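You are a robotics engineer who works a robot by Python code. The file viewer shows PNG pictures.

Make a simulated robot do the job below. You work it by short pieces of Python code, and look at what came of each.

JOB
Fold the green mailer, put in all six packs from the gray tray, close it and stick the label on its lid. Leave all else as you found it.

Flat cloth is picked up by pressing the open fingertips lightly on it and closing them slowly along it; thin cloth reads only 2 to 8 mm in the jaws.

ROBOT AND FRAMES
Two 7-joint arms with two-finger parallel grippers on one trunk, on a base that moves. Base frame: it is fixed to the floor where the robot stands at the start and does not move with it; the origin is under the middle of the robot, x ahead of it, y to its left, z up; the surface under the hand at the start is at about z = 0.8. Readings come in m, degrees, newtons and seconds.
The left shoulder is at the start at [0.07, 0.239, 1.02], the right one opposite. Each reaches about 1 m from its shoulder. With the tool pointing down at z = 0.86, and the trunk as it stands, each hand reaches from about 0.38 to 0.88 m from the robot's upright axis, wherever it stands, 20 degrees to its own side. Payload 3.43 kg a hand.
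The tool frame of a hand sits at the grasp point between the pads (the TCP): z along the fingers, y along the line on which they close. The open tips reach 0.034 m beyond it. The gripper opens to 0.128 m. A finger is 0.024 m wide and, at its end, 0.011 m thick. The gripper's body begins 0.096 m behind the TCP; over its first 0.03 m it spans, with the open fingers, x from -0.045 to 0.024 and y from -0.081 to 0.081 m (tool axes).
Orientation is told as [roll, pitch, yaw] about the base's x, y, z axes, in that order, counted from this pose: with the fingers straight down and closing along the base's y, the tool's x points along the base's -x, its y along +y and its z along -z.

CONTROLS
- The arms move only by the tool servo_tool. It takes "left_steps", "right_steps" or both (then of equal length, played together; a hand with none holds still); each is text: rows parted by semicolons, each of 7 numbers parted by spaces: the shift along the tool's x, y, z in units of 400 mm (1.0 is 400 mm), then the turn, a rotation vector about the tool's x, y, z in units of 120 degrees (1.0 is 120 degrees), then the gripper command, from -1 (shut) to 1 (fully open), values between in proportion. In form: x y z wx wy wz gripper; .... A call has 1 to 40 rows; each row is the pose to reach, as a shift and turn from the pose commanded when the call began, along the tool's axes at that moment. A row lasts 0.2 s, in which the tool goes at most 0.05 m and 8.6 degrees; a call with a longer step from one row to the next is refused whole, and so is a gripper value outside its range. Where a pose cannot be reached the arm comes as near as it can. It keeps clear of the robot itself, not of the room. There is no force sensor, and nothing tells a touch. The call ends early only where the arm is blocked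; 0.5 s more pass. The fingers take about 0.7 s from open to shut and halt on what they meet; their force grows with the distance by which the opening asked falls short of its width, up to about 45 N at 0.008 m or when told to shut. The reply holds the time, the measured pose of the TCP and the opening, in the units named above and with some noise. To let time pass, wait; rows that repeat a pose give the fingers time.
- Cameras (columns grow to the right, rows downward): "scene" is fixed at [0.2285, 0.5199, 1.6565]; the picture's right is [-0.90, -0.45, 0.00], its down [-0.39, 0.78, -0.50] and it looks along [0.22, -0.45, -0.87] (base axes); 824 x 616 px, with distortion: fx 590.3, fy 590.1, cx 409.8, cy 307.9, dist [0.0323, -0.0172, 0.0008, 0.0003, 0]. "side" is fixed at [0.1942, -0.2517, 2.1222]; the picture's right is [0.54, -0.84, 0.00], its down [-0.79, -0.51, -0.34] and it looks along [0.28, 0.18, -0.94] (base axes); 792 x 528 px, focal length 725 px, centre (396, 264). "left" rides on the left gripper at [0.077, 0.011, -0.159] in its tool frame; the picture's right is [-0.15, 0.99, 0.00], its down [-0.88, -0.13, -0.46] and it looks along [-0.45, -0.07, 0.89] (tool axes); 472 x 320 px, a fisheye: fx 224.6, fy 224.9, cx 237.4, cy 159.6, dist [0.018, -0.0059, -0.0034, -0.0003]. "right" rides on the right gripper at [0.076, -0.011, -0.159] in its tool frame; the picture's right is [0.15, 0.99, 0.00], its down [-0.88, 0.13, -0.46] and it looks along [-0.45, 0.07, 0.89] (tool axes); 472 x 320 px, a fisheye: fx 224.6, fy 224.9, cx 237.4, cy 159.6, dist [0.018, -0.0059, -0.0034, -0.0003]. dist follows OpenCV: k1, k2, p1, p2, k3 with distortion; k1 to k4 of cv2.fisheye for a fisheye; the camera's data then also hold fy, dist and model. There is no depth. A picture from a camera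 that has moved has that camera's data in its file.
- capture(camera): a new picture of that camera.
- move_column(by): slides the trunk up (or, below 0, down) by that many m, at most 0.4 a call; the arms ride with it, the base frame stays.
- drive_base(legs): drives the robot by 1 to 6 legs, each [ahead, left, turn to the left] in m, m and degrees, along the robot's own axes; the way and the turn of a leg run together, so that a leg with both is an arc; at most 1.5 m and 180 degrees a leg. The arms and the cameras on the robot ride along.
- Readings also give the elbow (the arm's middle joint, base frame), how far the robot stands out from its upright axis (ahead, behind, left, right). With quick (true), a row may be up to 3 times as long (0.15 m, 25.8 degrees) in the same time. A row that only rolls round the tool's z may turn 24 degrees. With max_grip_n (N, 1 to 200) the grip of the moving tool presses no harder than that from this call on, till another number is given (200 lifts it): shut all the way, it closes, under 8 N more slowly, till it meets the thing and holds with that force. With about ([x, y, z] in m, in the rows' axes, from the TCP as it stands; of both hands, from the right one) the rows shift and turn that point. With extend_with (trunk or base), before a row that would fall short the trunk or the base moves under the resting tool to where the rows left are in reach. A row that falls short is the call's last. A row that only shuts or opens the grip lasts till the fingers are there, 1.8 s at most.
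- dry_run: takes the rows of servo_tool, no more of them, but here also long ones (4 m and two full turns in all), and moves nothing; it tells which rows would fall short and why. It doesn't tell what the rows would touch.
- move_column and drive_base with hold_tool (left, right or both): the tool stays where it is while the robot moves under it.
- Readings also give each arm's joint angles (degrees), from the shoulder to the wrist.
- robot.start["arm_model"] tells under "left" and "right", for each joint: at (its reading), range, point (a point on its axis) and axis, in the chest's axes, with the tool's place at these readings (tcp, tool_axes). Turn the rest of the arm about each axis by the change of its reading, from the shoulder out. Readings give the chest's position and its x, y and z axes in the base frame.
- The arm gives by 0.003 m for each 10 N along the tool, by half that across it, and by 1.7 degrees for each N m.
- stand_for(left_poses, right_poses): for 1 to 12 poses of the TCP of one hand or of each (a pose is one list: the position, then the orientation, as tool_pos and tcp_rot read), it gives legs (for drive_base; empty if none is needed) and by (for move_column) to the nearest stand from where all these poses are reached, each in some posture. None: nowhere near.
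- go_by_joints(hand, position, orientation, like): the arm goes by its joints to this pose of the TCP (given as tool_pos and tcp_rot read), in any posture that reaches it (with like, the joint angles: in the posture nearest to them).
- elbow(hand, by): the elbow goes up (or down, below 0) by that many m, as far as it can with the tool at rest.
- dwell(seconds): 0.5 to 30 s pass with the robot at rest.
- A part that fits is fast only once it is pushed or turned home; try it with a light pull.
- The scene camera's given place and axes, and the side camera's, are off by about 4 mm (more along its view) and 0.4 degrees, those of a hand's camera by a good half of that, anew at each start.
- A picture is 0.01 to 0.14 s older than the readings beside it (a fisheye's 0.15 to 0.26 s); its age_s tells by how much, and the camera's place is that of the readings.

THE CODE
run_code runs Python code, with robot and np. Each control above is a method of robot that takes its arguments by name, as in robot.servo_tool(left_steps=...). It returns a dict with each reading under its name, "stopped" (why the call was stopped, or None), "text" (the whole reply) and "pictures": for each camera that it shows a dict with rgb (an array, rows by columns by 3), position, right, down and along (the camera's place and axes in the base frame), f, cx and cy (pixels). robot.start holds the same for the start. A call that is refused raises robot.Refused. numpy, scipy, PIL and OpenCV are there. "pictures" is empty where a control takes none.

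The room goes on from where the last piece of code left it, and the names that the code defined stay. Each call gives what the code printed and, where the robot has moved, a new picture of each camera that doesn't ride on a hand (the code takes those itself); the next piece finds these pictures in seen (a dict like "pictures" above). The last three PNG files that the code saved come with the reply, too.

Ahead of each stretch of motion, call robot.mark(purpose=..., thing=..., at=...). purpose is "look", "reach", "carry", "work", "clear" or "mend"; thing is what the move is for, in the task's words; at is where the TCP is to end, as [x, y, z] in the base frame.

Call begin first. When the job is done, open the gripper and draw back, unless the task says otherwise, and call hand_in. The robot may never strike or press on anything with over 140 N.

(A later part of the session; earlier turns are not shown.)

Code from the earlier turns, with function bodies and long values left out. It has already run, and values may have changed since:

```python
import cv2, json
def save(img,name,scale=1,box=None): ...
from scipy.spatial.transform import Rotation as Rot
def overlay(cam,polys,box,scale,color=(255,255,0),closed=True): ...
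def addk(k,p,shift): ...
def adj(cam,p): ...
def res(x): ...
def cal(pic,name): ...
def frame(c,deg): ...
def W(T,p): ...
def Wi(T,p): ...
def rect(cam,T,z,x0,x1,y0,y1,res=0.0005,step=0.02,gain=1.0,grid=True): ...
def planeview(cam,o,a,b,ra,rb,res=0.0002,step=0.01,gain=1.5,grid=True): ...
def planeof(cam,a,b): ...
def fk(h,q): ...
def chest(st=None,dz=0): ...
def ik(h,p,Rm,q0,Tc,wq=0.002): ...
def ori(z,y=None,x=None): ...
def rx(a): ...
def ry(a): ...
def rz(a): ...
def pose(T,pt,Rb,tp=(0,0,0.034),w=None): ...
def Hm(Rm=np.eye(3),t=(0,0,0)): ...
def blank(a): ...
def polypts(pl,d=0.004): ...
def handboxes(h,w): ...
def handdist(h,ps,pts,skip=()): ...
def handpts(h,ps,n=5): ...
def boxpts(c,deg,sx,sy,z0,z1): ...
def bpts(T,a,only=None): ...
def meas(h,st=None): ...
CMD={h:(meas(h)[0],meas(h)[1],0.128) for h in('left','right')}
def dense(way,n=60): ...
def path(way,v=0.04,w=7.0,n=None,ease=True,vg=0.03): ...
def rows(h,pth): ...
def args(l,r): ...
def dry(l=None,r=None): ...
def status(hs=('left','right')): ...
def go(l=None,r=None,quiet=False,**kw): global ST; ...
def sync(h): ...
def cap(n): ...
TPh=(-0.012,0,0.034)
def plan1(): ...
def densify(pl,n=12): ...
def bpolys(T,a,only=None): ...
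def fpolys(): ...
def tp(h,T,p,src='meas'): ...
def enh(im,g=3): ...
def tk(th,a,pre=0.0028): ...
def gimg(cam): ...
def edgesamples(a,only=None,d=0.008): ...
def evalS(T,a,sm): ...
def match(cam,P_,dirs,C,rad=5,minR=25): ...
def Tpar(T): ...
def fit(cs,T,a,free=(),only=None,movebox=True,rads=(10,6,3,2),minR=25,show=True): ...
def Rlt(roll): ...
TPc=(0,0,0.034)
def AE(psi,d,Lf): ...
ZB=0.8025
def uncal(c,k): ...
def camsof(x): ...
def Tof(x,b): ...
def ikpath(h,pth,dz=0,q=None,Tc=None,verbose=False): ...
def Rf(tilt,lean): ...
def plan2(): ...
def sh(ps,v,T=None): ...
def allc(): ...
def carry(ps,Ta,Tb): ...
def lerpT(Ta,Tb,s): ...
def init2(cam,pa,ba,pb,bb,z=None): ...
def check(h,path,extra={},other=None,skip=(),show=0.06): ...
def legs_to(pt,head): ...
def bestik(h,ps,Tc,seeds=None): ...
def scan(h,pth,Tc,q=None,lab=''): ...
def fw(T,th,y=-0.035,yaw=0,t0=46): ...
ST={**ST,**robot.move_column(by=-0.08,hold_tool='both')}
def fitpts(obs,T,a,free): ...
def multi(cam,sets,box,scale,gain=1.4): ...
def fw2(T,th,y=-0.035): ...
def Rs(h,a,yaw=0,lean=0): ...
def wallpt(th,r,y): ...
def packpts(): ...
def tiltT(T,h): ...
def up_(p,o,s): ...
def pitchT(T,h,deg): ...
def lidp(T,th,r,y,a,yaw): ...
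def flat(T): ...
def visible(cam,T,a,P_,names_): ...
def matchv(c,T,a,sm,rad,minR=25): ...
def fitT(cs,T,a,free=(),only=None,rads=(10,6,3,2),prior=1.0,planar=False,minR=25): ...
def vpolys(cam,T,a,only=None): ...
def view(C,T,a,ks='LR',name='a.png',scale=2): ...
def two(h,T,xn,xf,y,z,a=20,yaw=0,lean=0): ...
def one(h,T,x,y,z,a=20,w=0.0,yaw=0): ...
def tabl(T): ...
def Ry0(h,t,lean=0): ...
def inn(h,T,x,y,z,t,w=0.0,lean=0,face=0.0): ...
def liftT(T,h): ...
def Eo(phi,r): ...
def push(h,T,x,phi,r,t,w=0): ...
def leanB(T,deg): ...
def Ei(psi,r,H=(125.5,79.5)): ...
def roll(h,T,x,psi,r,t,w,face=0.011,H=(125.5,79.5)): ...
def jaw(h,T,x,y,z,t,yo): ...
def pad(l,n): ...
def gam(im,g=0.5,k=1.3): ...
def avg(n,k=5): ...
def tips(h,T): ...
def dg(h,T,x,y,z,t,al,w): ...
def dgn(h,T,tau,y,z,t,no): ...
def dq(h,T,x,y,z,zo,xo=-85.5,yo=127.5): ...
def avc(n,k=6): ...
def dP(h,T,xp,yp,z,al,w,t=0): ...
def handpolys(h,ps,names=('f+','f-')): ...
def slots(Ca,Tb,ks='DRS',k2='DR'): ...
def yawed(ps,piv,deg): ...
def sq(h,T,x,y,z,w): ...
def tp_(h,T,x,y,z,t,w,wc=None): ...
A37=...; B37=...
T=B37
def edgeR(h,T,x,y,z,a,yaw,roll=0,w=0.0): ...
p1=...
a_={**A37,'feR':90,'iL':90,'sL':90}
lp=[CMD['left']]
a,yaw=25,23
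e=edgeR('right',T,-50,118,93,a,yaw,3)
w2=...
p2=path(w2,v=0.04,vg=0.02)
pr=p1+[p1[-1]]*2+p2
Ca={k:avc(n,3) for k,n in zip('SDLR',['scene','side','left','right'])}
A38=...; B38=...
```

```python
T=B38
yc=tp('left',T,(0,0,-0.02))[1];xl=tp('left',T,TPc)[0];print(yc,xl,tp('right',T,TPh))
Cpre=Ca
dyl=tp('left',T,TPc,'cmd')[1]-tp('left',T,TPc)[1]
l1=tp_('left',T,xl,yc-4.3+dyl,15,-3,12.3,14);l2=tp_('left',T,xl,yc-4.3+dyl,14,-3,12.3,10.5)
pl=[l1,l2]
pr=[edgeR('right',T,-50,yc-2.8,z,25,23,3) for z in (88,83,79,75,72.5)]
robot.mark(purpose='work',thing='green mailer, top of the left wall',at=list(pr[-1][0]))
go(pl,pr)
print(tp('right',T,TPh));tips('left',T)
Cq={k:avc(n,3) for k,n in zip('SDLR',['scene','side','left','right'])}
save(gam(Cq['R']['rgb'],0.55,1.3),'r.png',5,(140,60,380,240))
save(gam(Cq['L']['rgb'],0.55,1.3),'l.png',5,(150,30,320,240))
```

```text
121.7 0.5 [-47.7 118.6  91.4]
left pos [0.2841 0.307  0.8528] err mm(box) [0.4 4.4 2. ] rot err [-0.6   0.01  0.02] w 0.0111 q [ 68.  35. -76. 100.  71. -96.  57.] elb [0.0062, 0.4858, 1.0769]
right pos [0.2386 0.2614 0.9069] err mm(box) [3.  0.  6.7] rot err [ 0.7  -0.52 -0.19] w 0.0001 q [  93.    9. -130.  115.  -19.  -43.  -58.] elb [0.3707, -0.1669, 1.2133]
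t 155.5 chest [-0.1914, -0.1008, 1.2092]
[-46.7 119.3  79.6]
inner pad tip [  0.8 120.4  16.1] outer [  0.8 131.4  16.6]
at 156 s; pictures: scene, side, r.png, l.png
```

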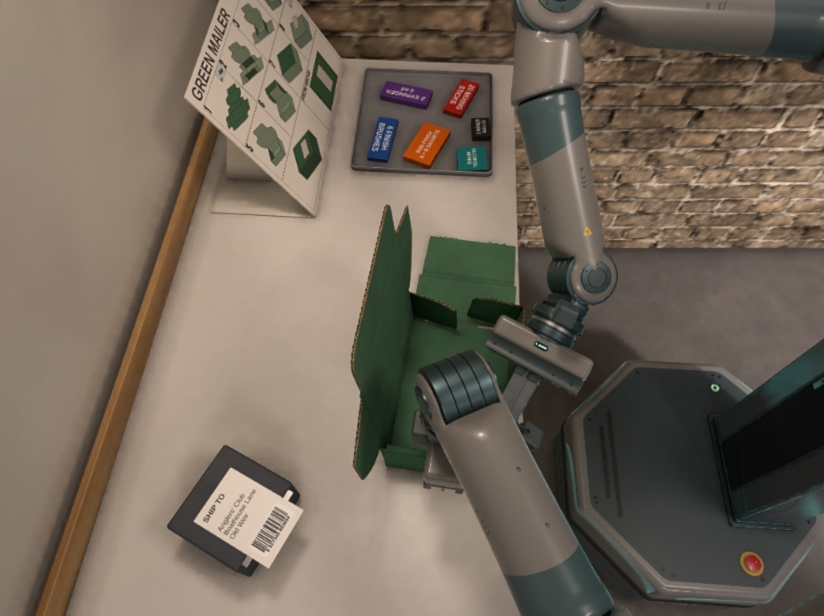

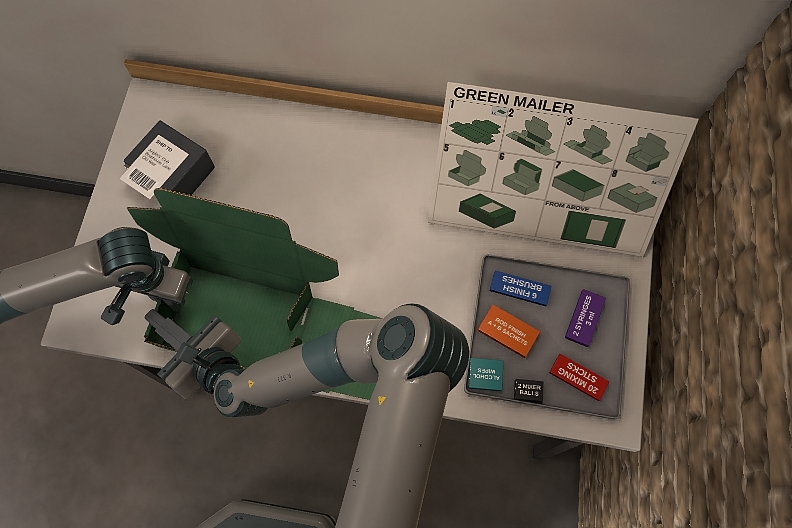

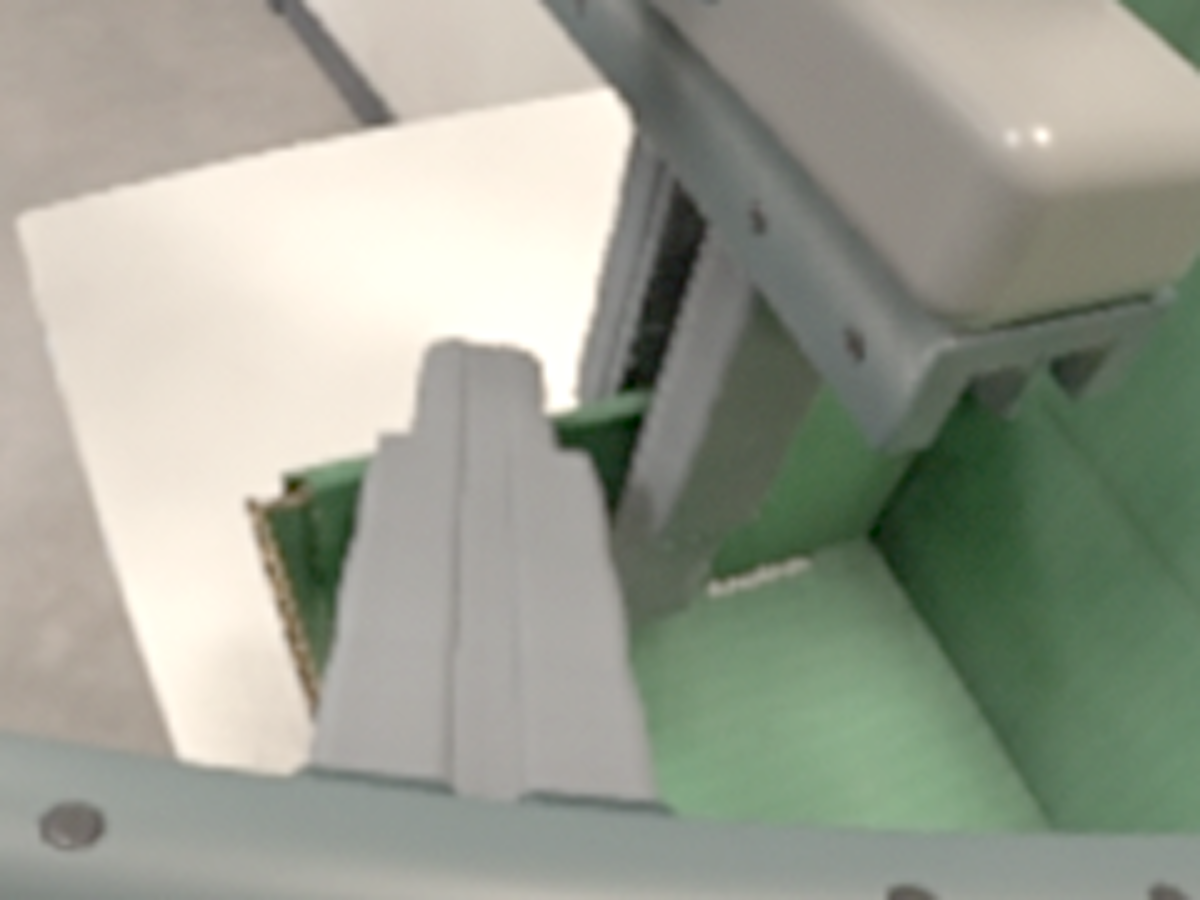

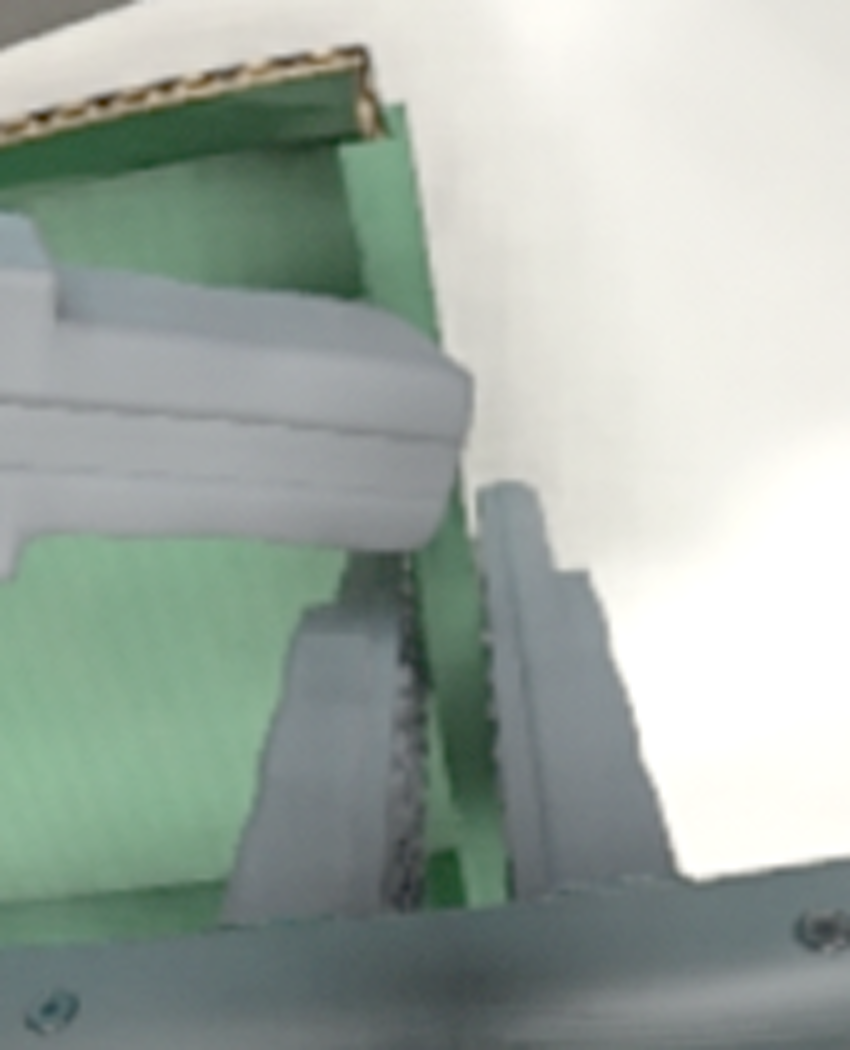

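```python
B39,A39=fitT([Cq[k] for k in 'SDLR'],T,{**A38,'back':83},free=('front','back','oL'),rads=(14,10,6,3,2),planar=True)
B39[2,3]=ZB
tips('left',B39)
c=CMD['left']
pl=[(c[0],c[1],0.005),(c[0],c[1],0.0),(c[0],c[1],0.0)]
robot.mark(purpose='work',thing='green mailer, left inner wall tabs',at=list(c[0]))
go(pl,None)
print(tp('right',B39,TPh));tips('left',B39)
Cq2={k:avc(n,4) for k,n in zip('SDLR',['scene','side','left','right'])}
save(np.hstack([cv2.resize(gam(c_['R']['rgb'],0.55,1.3)[150:200,260:330],None,fx=7,fy=7,interpolation=cv2.INTER_CUBIC) for c_ in (Cpre,Cq,Cq2)]),'r.png')
save(gam(Cq2['L']['rgb'],0.55,1.3),'l.png',5,(150,30,320,240))
```

```text
fitT [-0.2  1.4 -0.  -0.   0.   0. ] {'front': 86.2, 'back': 85.1, 'oL': 89.1} [178, 177, 45, 24] 0.48
inner pad tip [  1.1 119.   16.1] outer [  1.1 130.1  16.6]
left pos [0.2842 0.3069 0.8529] err mm(box) [0.5 4.3 2.1] rot err [-2.3   0.15 -0.18] w 0.0083 q [ 67.  36. -75. 100.  72. -94.  56.] elb [-0.0014, 0.4845, 1.0783]
right pos [0.2388 0.261  0.9064] err mm(box) [ 3.  -0.4  6.2] rot err [ 0.72 -0.49 -0.2 ] w 0.0001 q [  93.    9. -130.  115.  -19.  -43.  -58.] elb [0.3732, -0.1691, 1.2142]
t 157.3 chest [-0.1916, -0.1007, 1.209]
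[-46.3 117.5  79.1]
inner pad tip [  1.1 119.2  16.4] outer [  1.1 127.5  16.5]
at 157 s; pictures: scene, side, r.png, l.png
```

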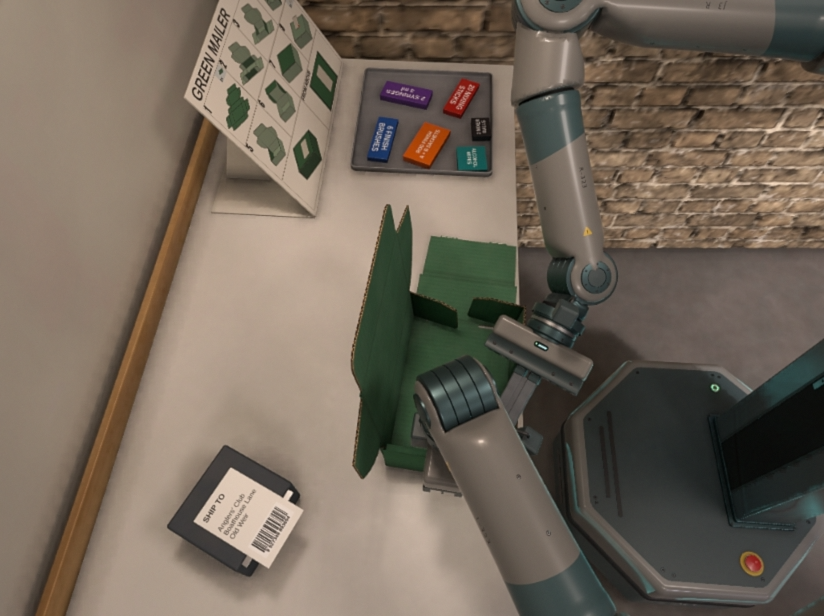

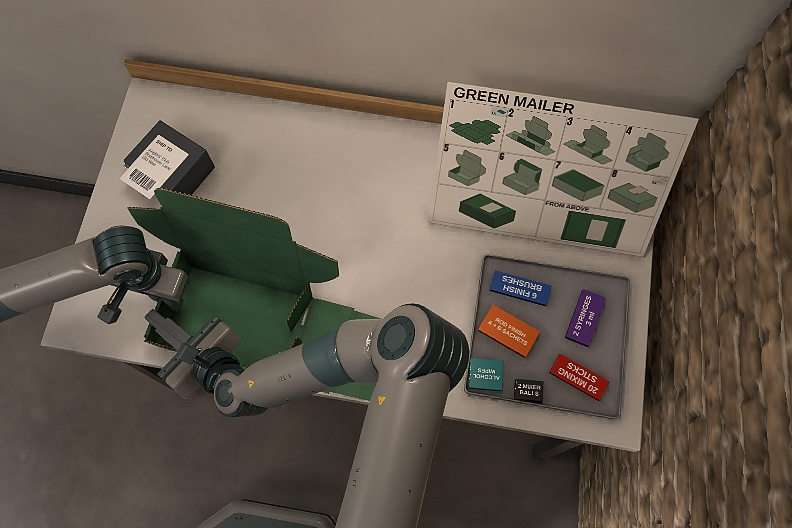

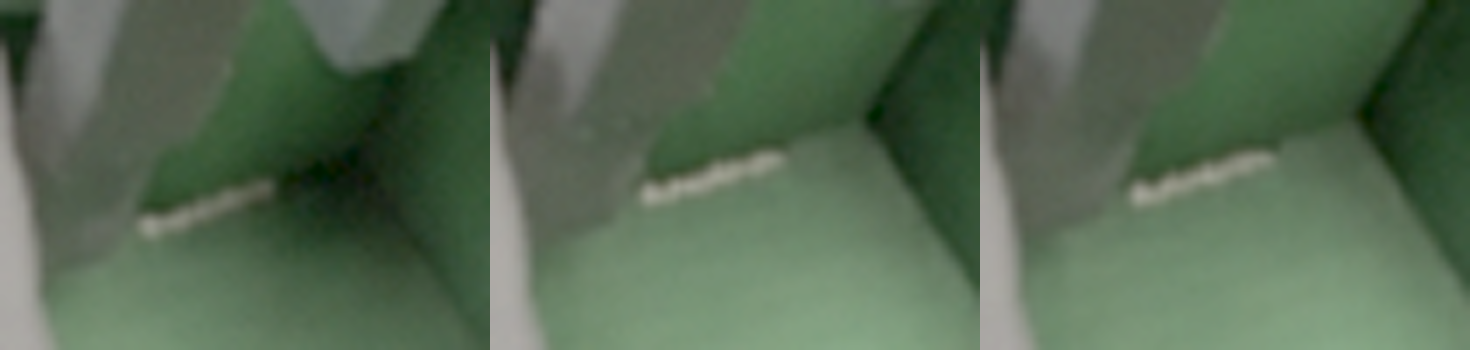

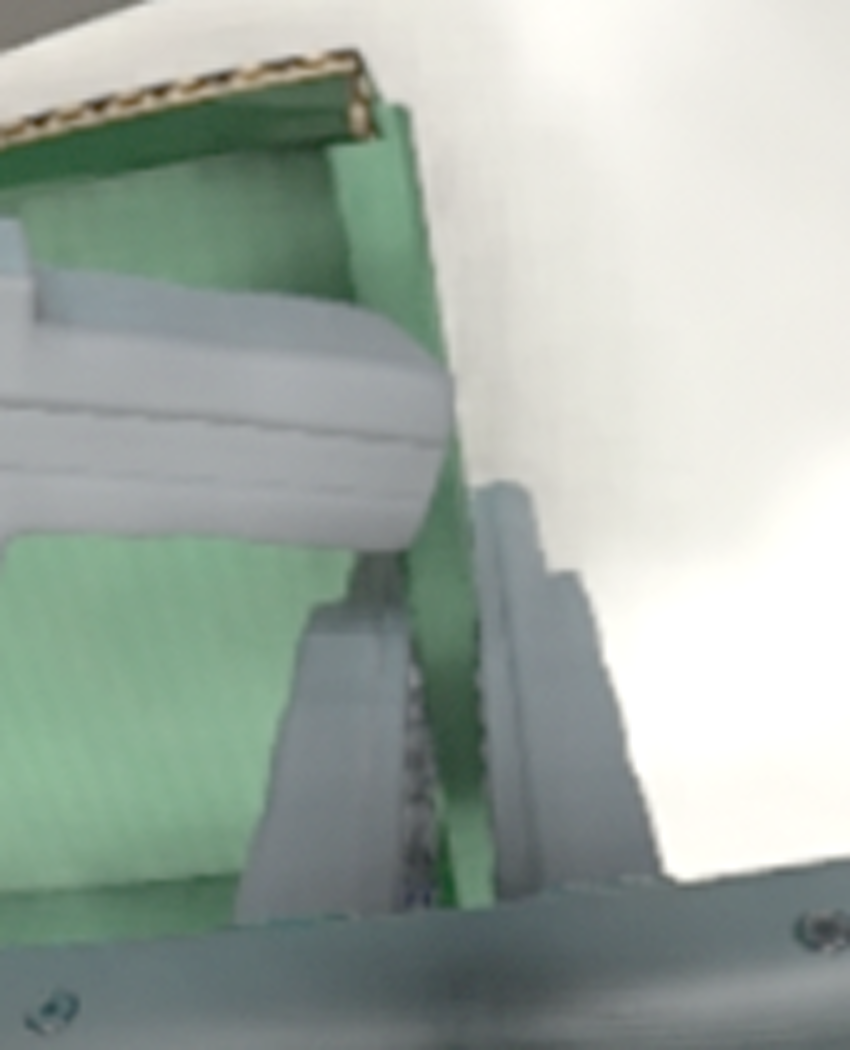

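```python
T=B39
pl=[tp_('left',T,1,112,16,-1,19),tp_('left',T,1,102,17,0,30),tp_('left',T,1,102,17,0,30)]
pr=[edgeR('right',T,-50,117.5,z,25,23,3) for z in (74,82,90)]
robot.mark(purpose='work',thing='green mailer, check the left tabs',at=list(pl[-1][0]))
go(pl,pr)
Ca={k:avc(n,4) for k,n in zip('SDLR',['scene','side','left','right'])}
B40,A40=fitT([Ca[k] for k in 'SDLR'],T,A39,free=('front','back','oL'),rads=(10,6,3,2),planar=True)
B40[2,3]=ZB
tips('left',B40)
save(gam(Ca['R']['rgb'],0.55,1.3),'r.png',5,(140,60,380,240))
save(gam(Ca['L']['rgb'],0.55,1.3),'l.png',5,(150,30,320,240))
```

```text
left pos [0.2847 0.3015 0.8543] err mm(box) [-1.   0.7  0.8] rot err [-0.4  -0.09 -0.11] w 0.03 q [ 67.  36. -75. 101.  72. -94.  56.] elb [-0.0021, 0.4889, 1.0783]
right pos [0.2377 0.2616 0.9152] err mm(box) [ 2.5  0.6 -2.5] rot err [-0.35  0.06 -0.22] w 0.0001 q [  96.    9. -130.  116.  -16.  -43.  -59.] elb [0.3685, -0.1648, 1.2298]
t 159.4 chest [-0.1906, -0.0992, 1.2086]
fitT [-1.1  5.4 -0.   0.   0.  -0.1] {'front': 84.9, 'back': 82.9, 'oL': 88.7} [171, 174, 60, 27] 0.5
inner pad tip [ 0.9 97.1 17.9] outer [  0.9 127.1  17.7]
at 159 s; pictures: scene, side, r.png, l.png
```

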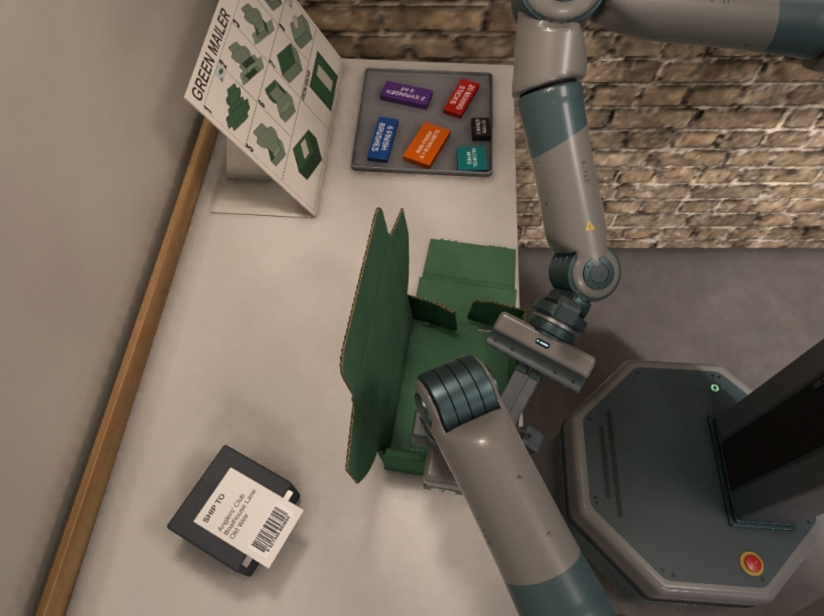

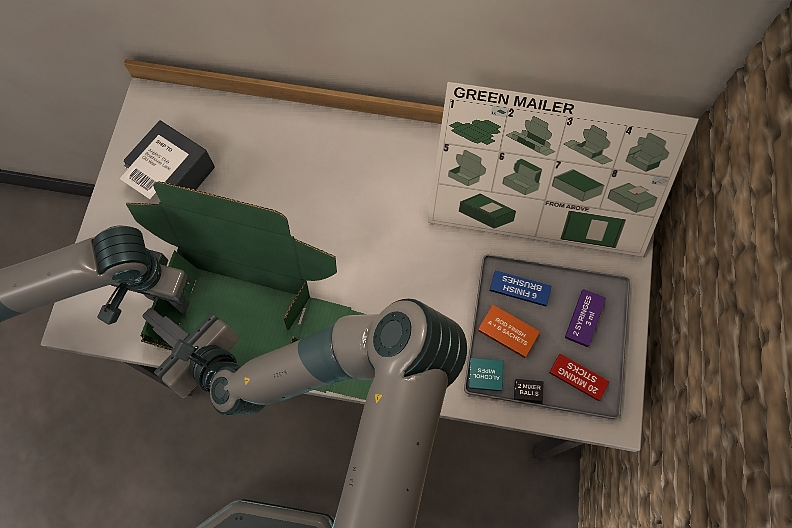

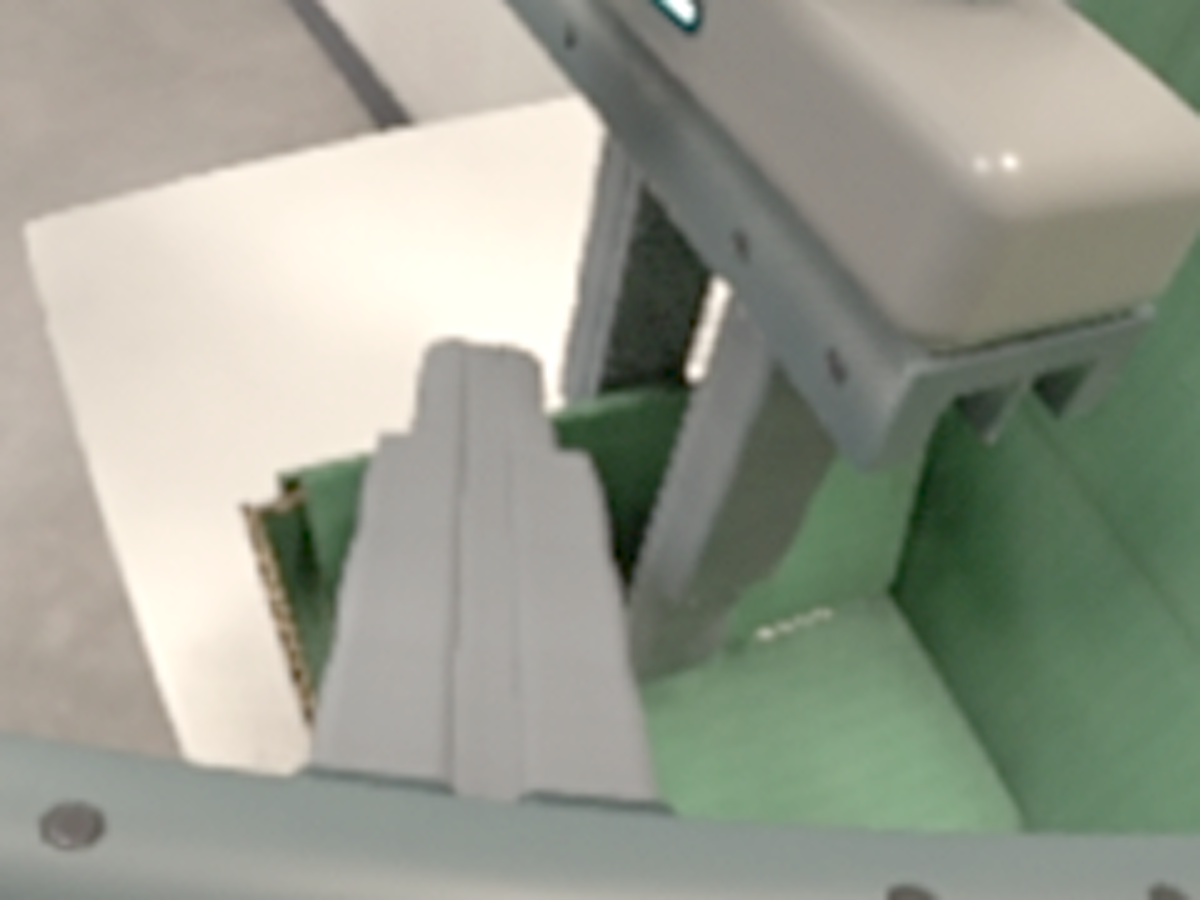

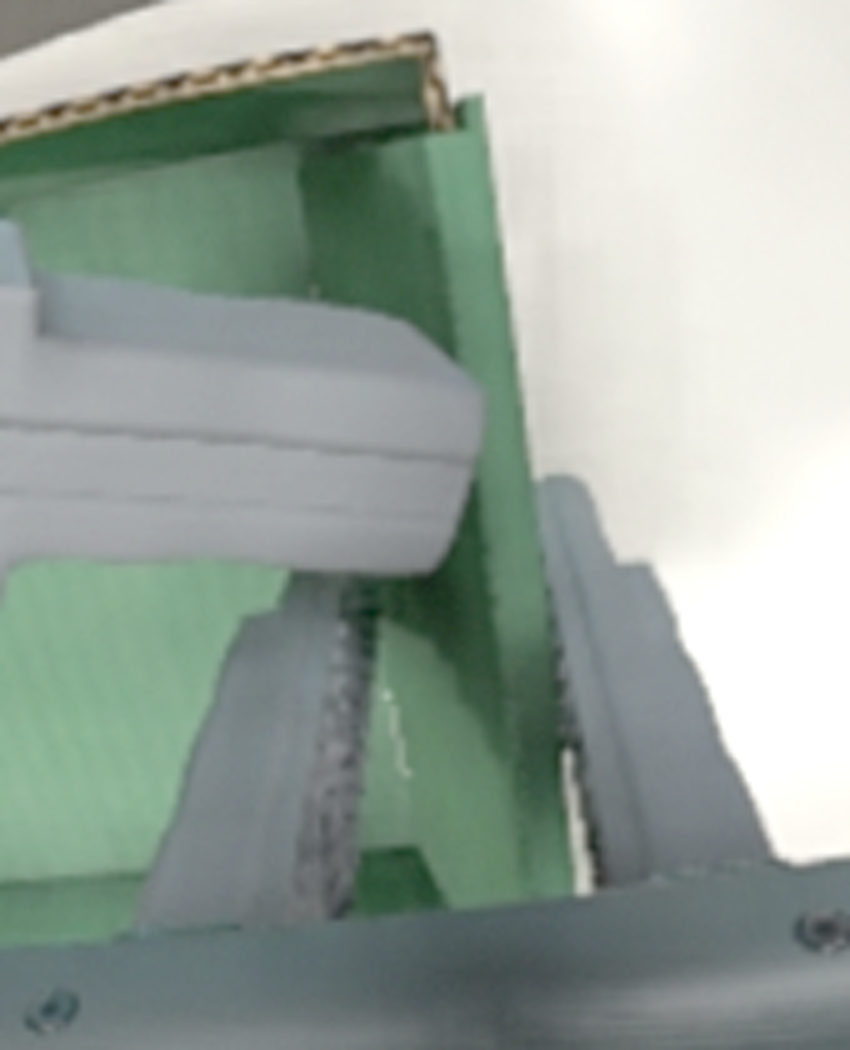

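```python
ims=[rect(c_['R'],Tt,0.0,0.01,0.09,0.085,0.135,res=0.000125,step=0.005,gain=2.0) for c_,Tt in ((Cpre,B38),(Cq,B39),(Cq2,B39),(Ca,B40))]
save(np.hstack(ims),'a.png')
cD=avc('side',8)
save(cD['rgb'],'card.png',6,(435,80,700,260))
cS=avc('scene',8)
save(cS['rgb'],'cardS.png',6,(180,0,345,190))
```

```text
at 159 s; pictures: a.png, card.png, cardS.png
```

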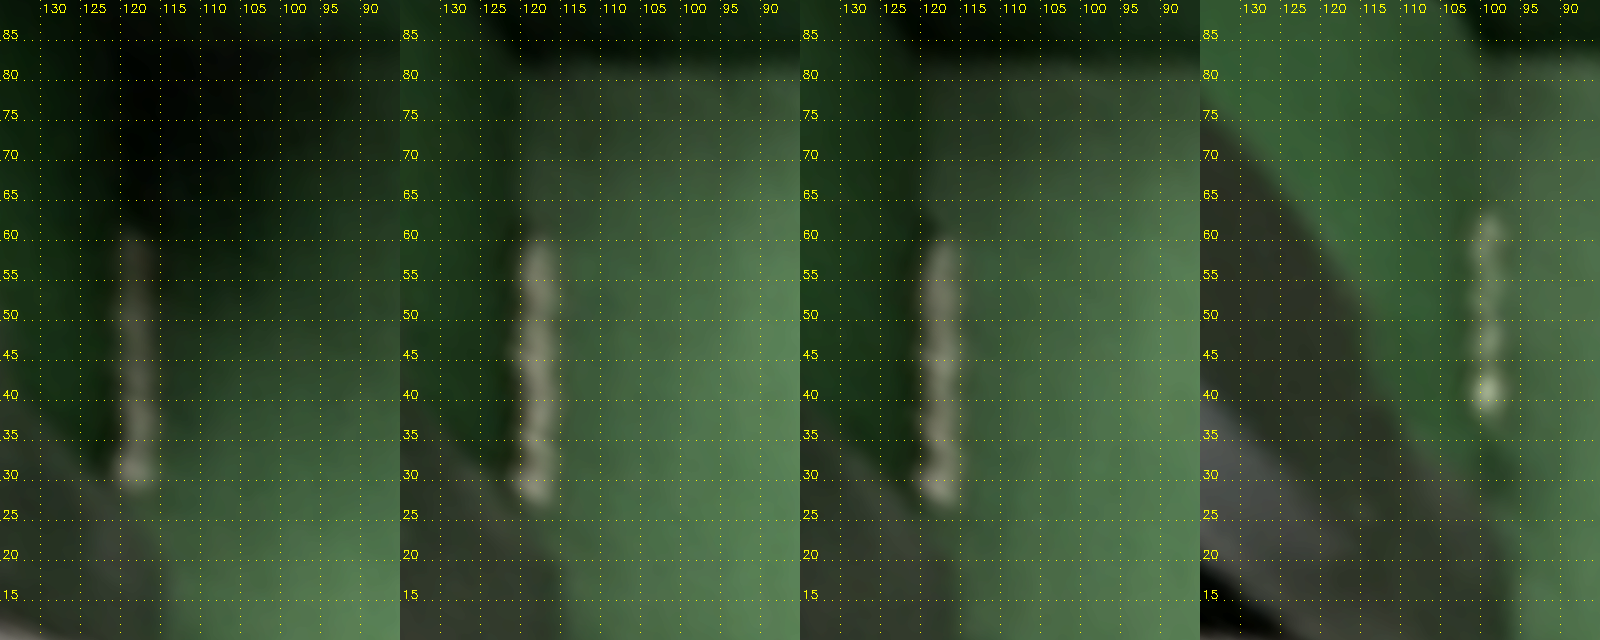

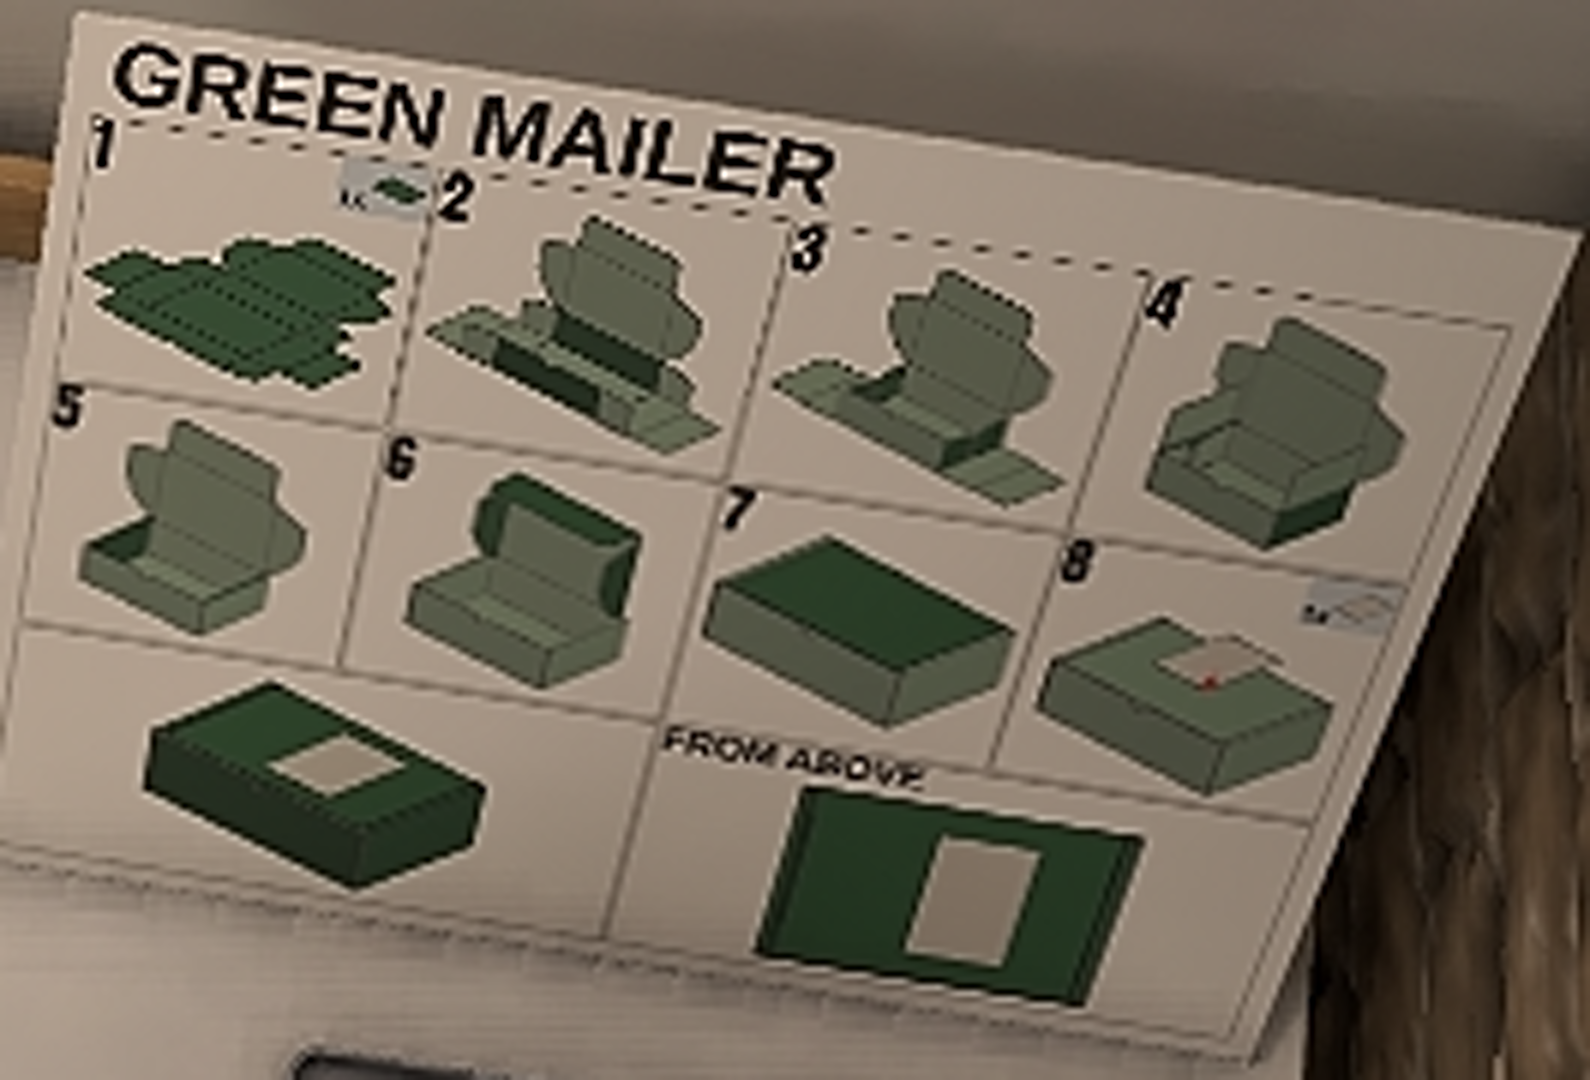

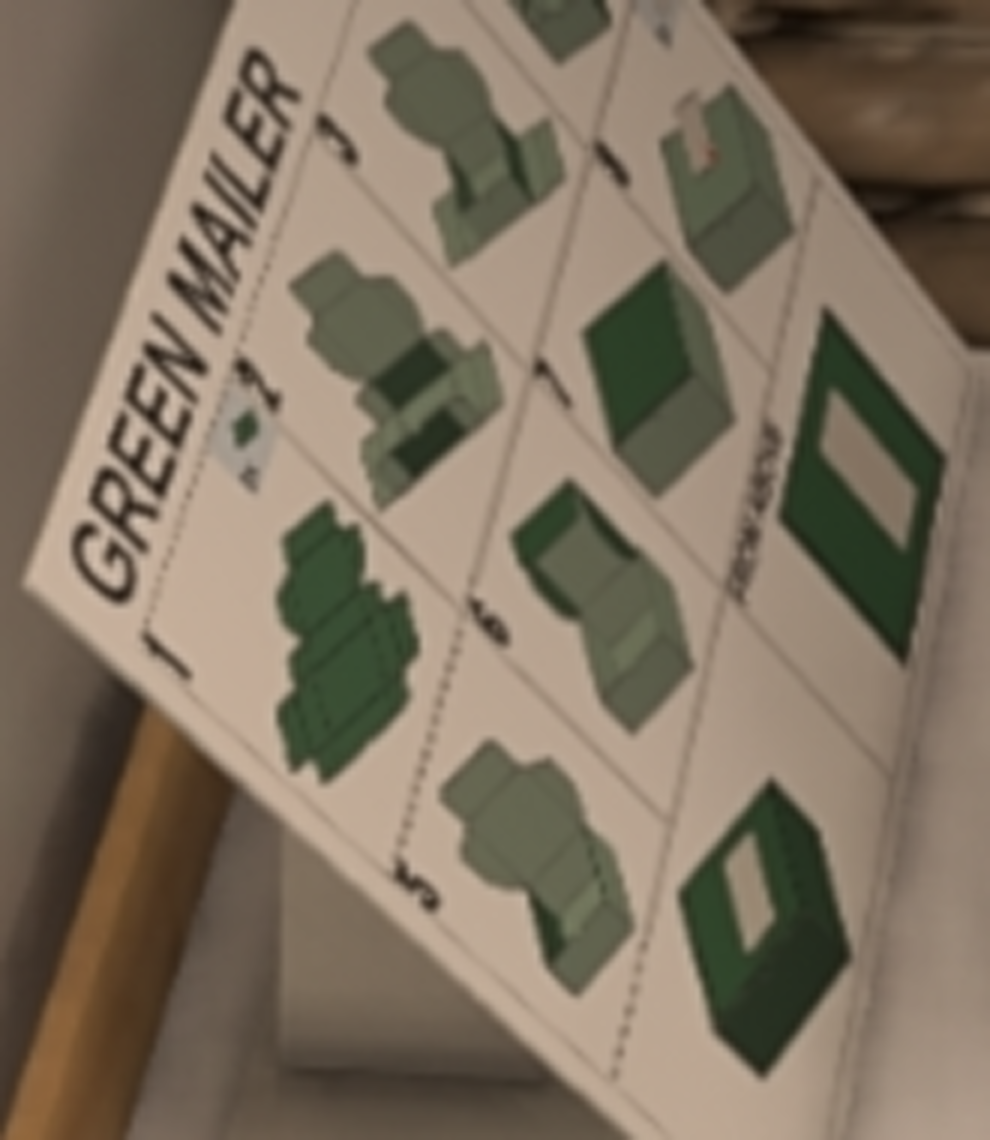

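```python
def topmodel(Tt,s,yo=125.5,zo=78.8):
    H1=np.array([yo,zo]);H2=H1+6.5*np.array([-np.sin(np.radians(s)),np.cos(np.radians(s))])
    L=lambda y,z,x0=-79,x1=79:W(Tt,np.array([[x,y,z] for x in np.linspace(x0,x1,12)])/1000)
    return [np.vstack([l,l[::-1]]) for l in (L(H1[0]+1.5,H1[1]+0.8,-82),L(H2[0]-1.5,H2[1]+1.0))]
rows_=[]
for c_,Tt in ((Cpre,B38),(Cq,B39),(Cq2,B39),(Ca,B40)):
    print(np.round(Wi(Tt,np.array(c_['R']['position']))*1000))
    box=(180,125,290,180)
    im=cv2.resize(gam(c_['R']['rgb'],0.55,1.3)[box[1]:box[3],box[0]:box[2]],None,fx=7,fy=7,interpolation=cv2.INTER_CUBIC)
    im2=multi(c_['R'],[topmodel(Tt,90),topmodel(Tt,60)[1:]],box,7,2.5)
    rows_.append(np.hstack([im,im2]))
save(np.vstack(rows_),'a.png')
```

```text
[-105.   -2.  254.]
[-106.   -7.  239.]
[-106.   -7.  239.]
[-103.   -9.  251.]
at 159 s; pictures: a.png
```

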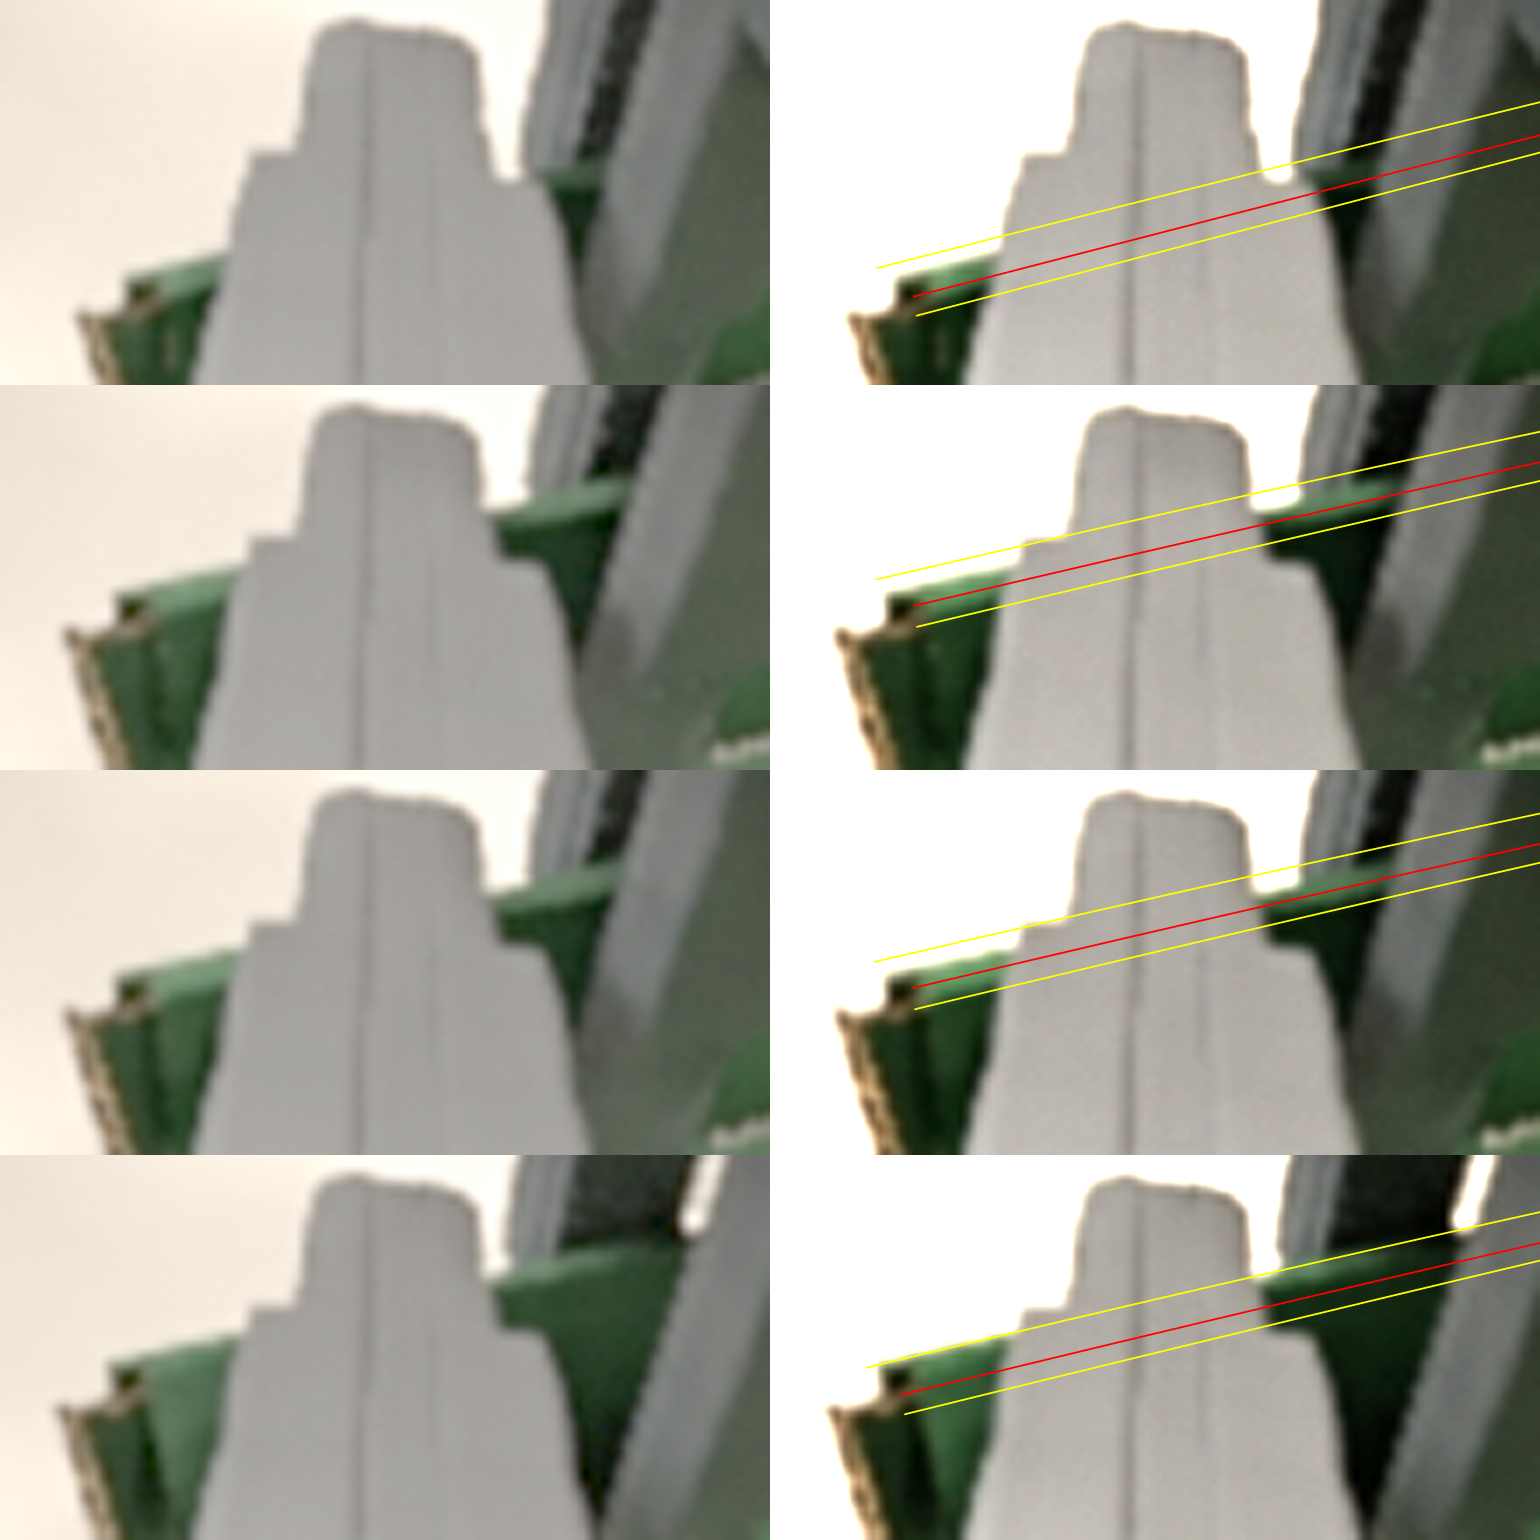

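```python
T=B40
print(tp('right',T,TPh),tp('right',T,TPh,'cmd'))
pl=[tp_('left',T,1,103,17,-1,25.5),tp_('left',T,1,109,17,-2,21),tp_('left',T,1,112.5,17,-3,18)]
pl+=[pl[-1]]*3+[tp_('left',T,1,114.5,16,-3,16,14.5),tp_('left',T,1,116.5,15,-3,14,11),tp_('left',T,1,118,14,-3,12,7.5),tp_('left',T,1,118,14,-3,12,4.3),tp_('left',T,1,118,14,-3,12,4.3)]
pr=[edgeR('right',T,-52,y,z,25,23,3) for y,z in ((117,91),(122.5,90),(124,87),(124,83),(124,78.5),(124,75))]
robot.mark(purpose='work',thing='green mailer, left inner wall tabs',at=list(pr[-1][0]))
go(pl,pr)
print(tp('right',T,TPh));tips('left',T)
Cq3={k:avc(n,4) for k,n in zip('SDLR',['scene','side','left','right'])}
B41,A41=fitT([Cq3[k] for k in 'SDLR'],T,A40,free=('front','back','oL'),rads=(10,6,3,2),planar=True);B41[2,3]=ZB
box=(180,125,330,200)
save(np.vstack([cv2.resize(gam(c_['R']['rgb'],0.55,1.3)[box[1]:box[3],box[0]:box[2]],None,fx=7,fy=7,interpolation=cv2.INTER_CUBIC) for c_ in (Cq2,Cq3)]),'a.png')
save(gam(Cq3['L']['rgb'],0.55,1.3),'l.png',5,(150,30,320,240))
```

```text
[-46.6 112.5  87.3] [-49.1 112.   90. ]
left pos [0.282  0.3108 0.8539] err mm(box) [ 0.2 -0.2  3.1] rot err [-2.2   0.16 -0.4 ] w 0.0088 q [ 67.  36. -75. 101.  72. -95.  56.] elb [-0.005, 0.493, 1.0787]
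right pos [0.2305 0.272  0.9074] err mm(box) [1.8 0.7 4.7] rot err [ 0.46 -0.72 -0.06] w 0.0001 q [  93.    8. -130.  115.  -17.  -44.  -59.] elb [0.3706, -0.155, 1.2127]
t 161.8 chest [-0.1919, -0.1003, 1.2089]
[-49.9 124.9  80. ]
inner pad tip [  1.1 118.1  17.3] outer [  1.1 126.9  17.5]
fitT [ 0.1  0.9 -0.  -0.   0.  -0.4] {'front': 85.3, 'back': 83.7, 'oL': 88.5} [177, 170, 40, 19] 0.57
at 162 s; pictures: scene, side, a.png, l.png
```

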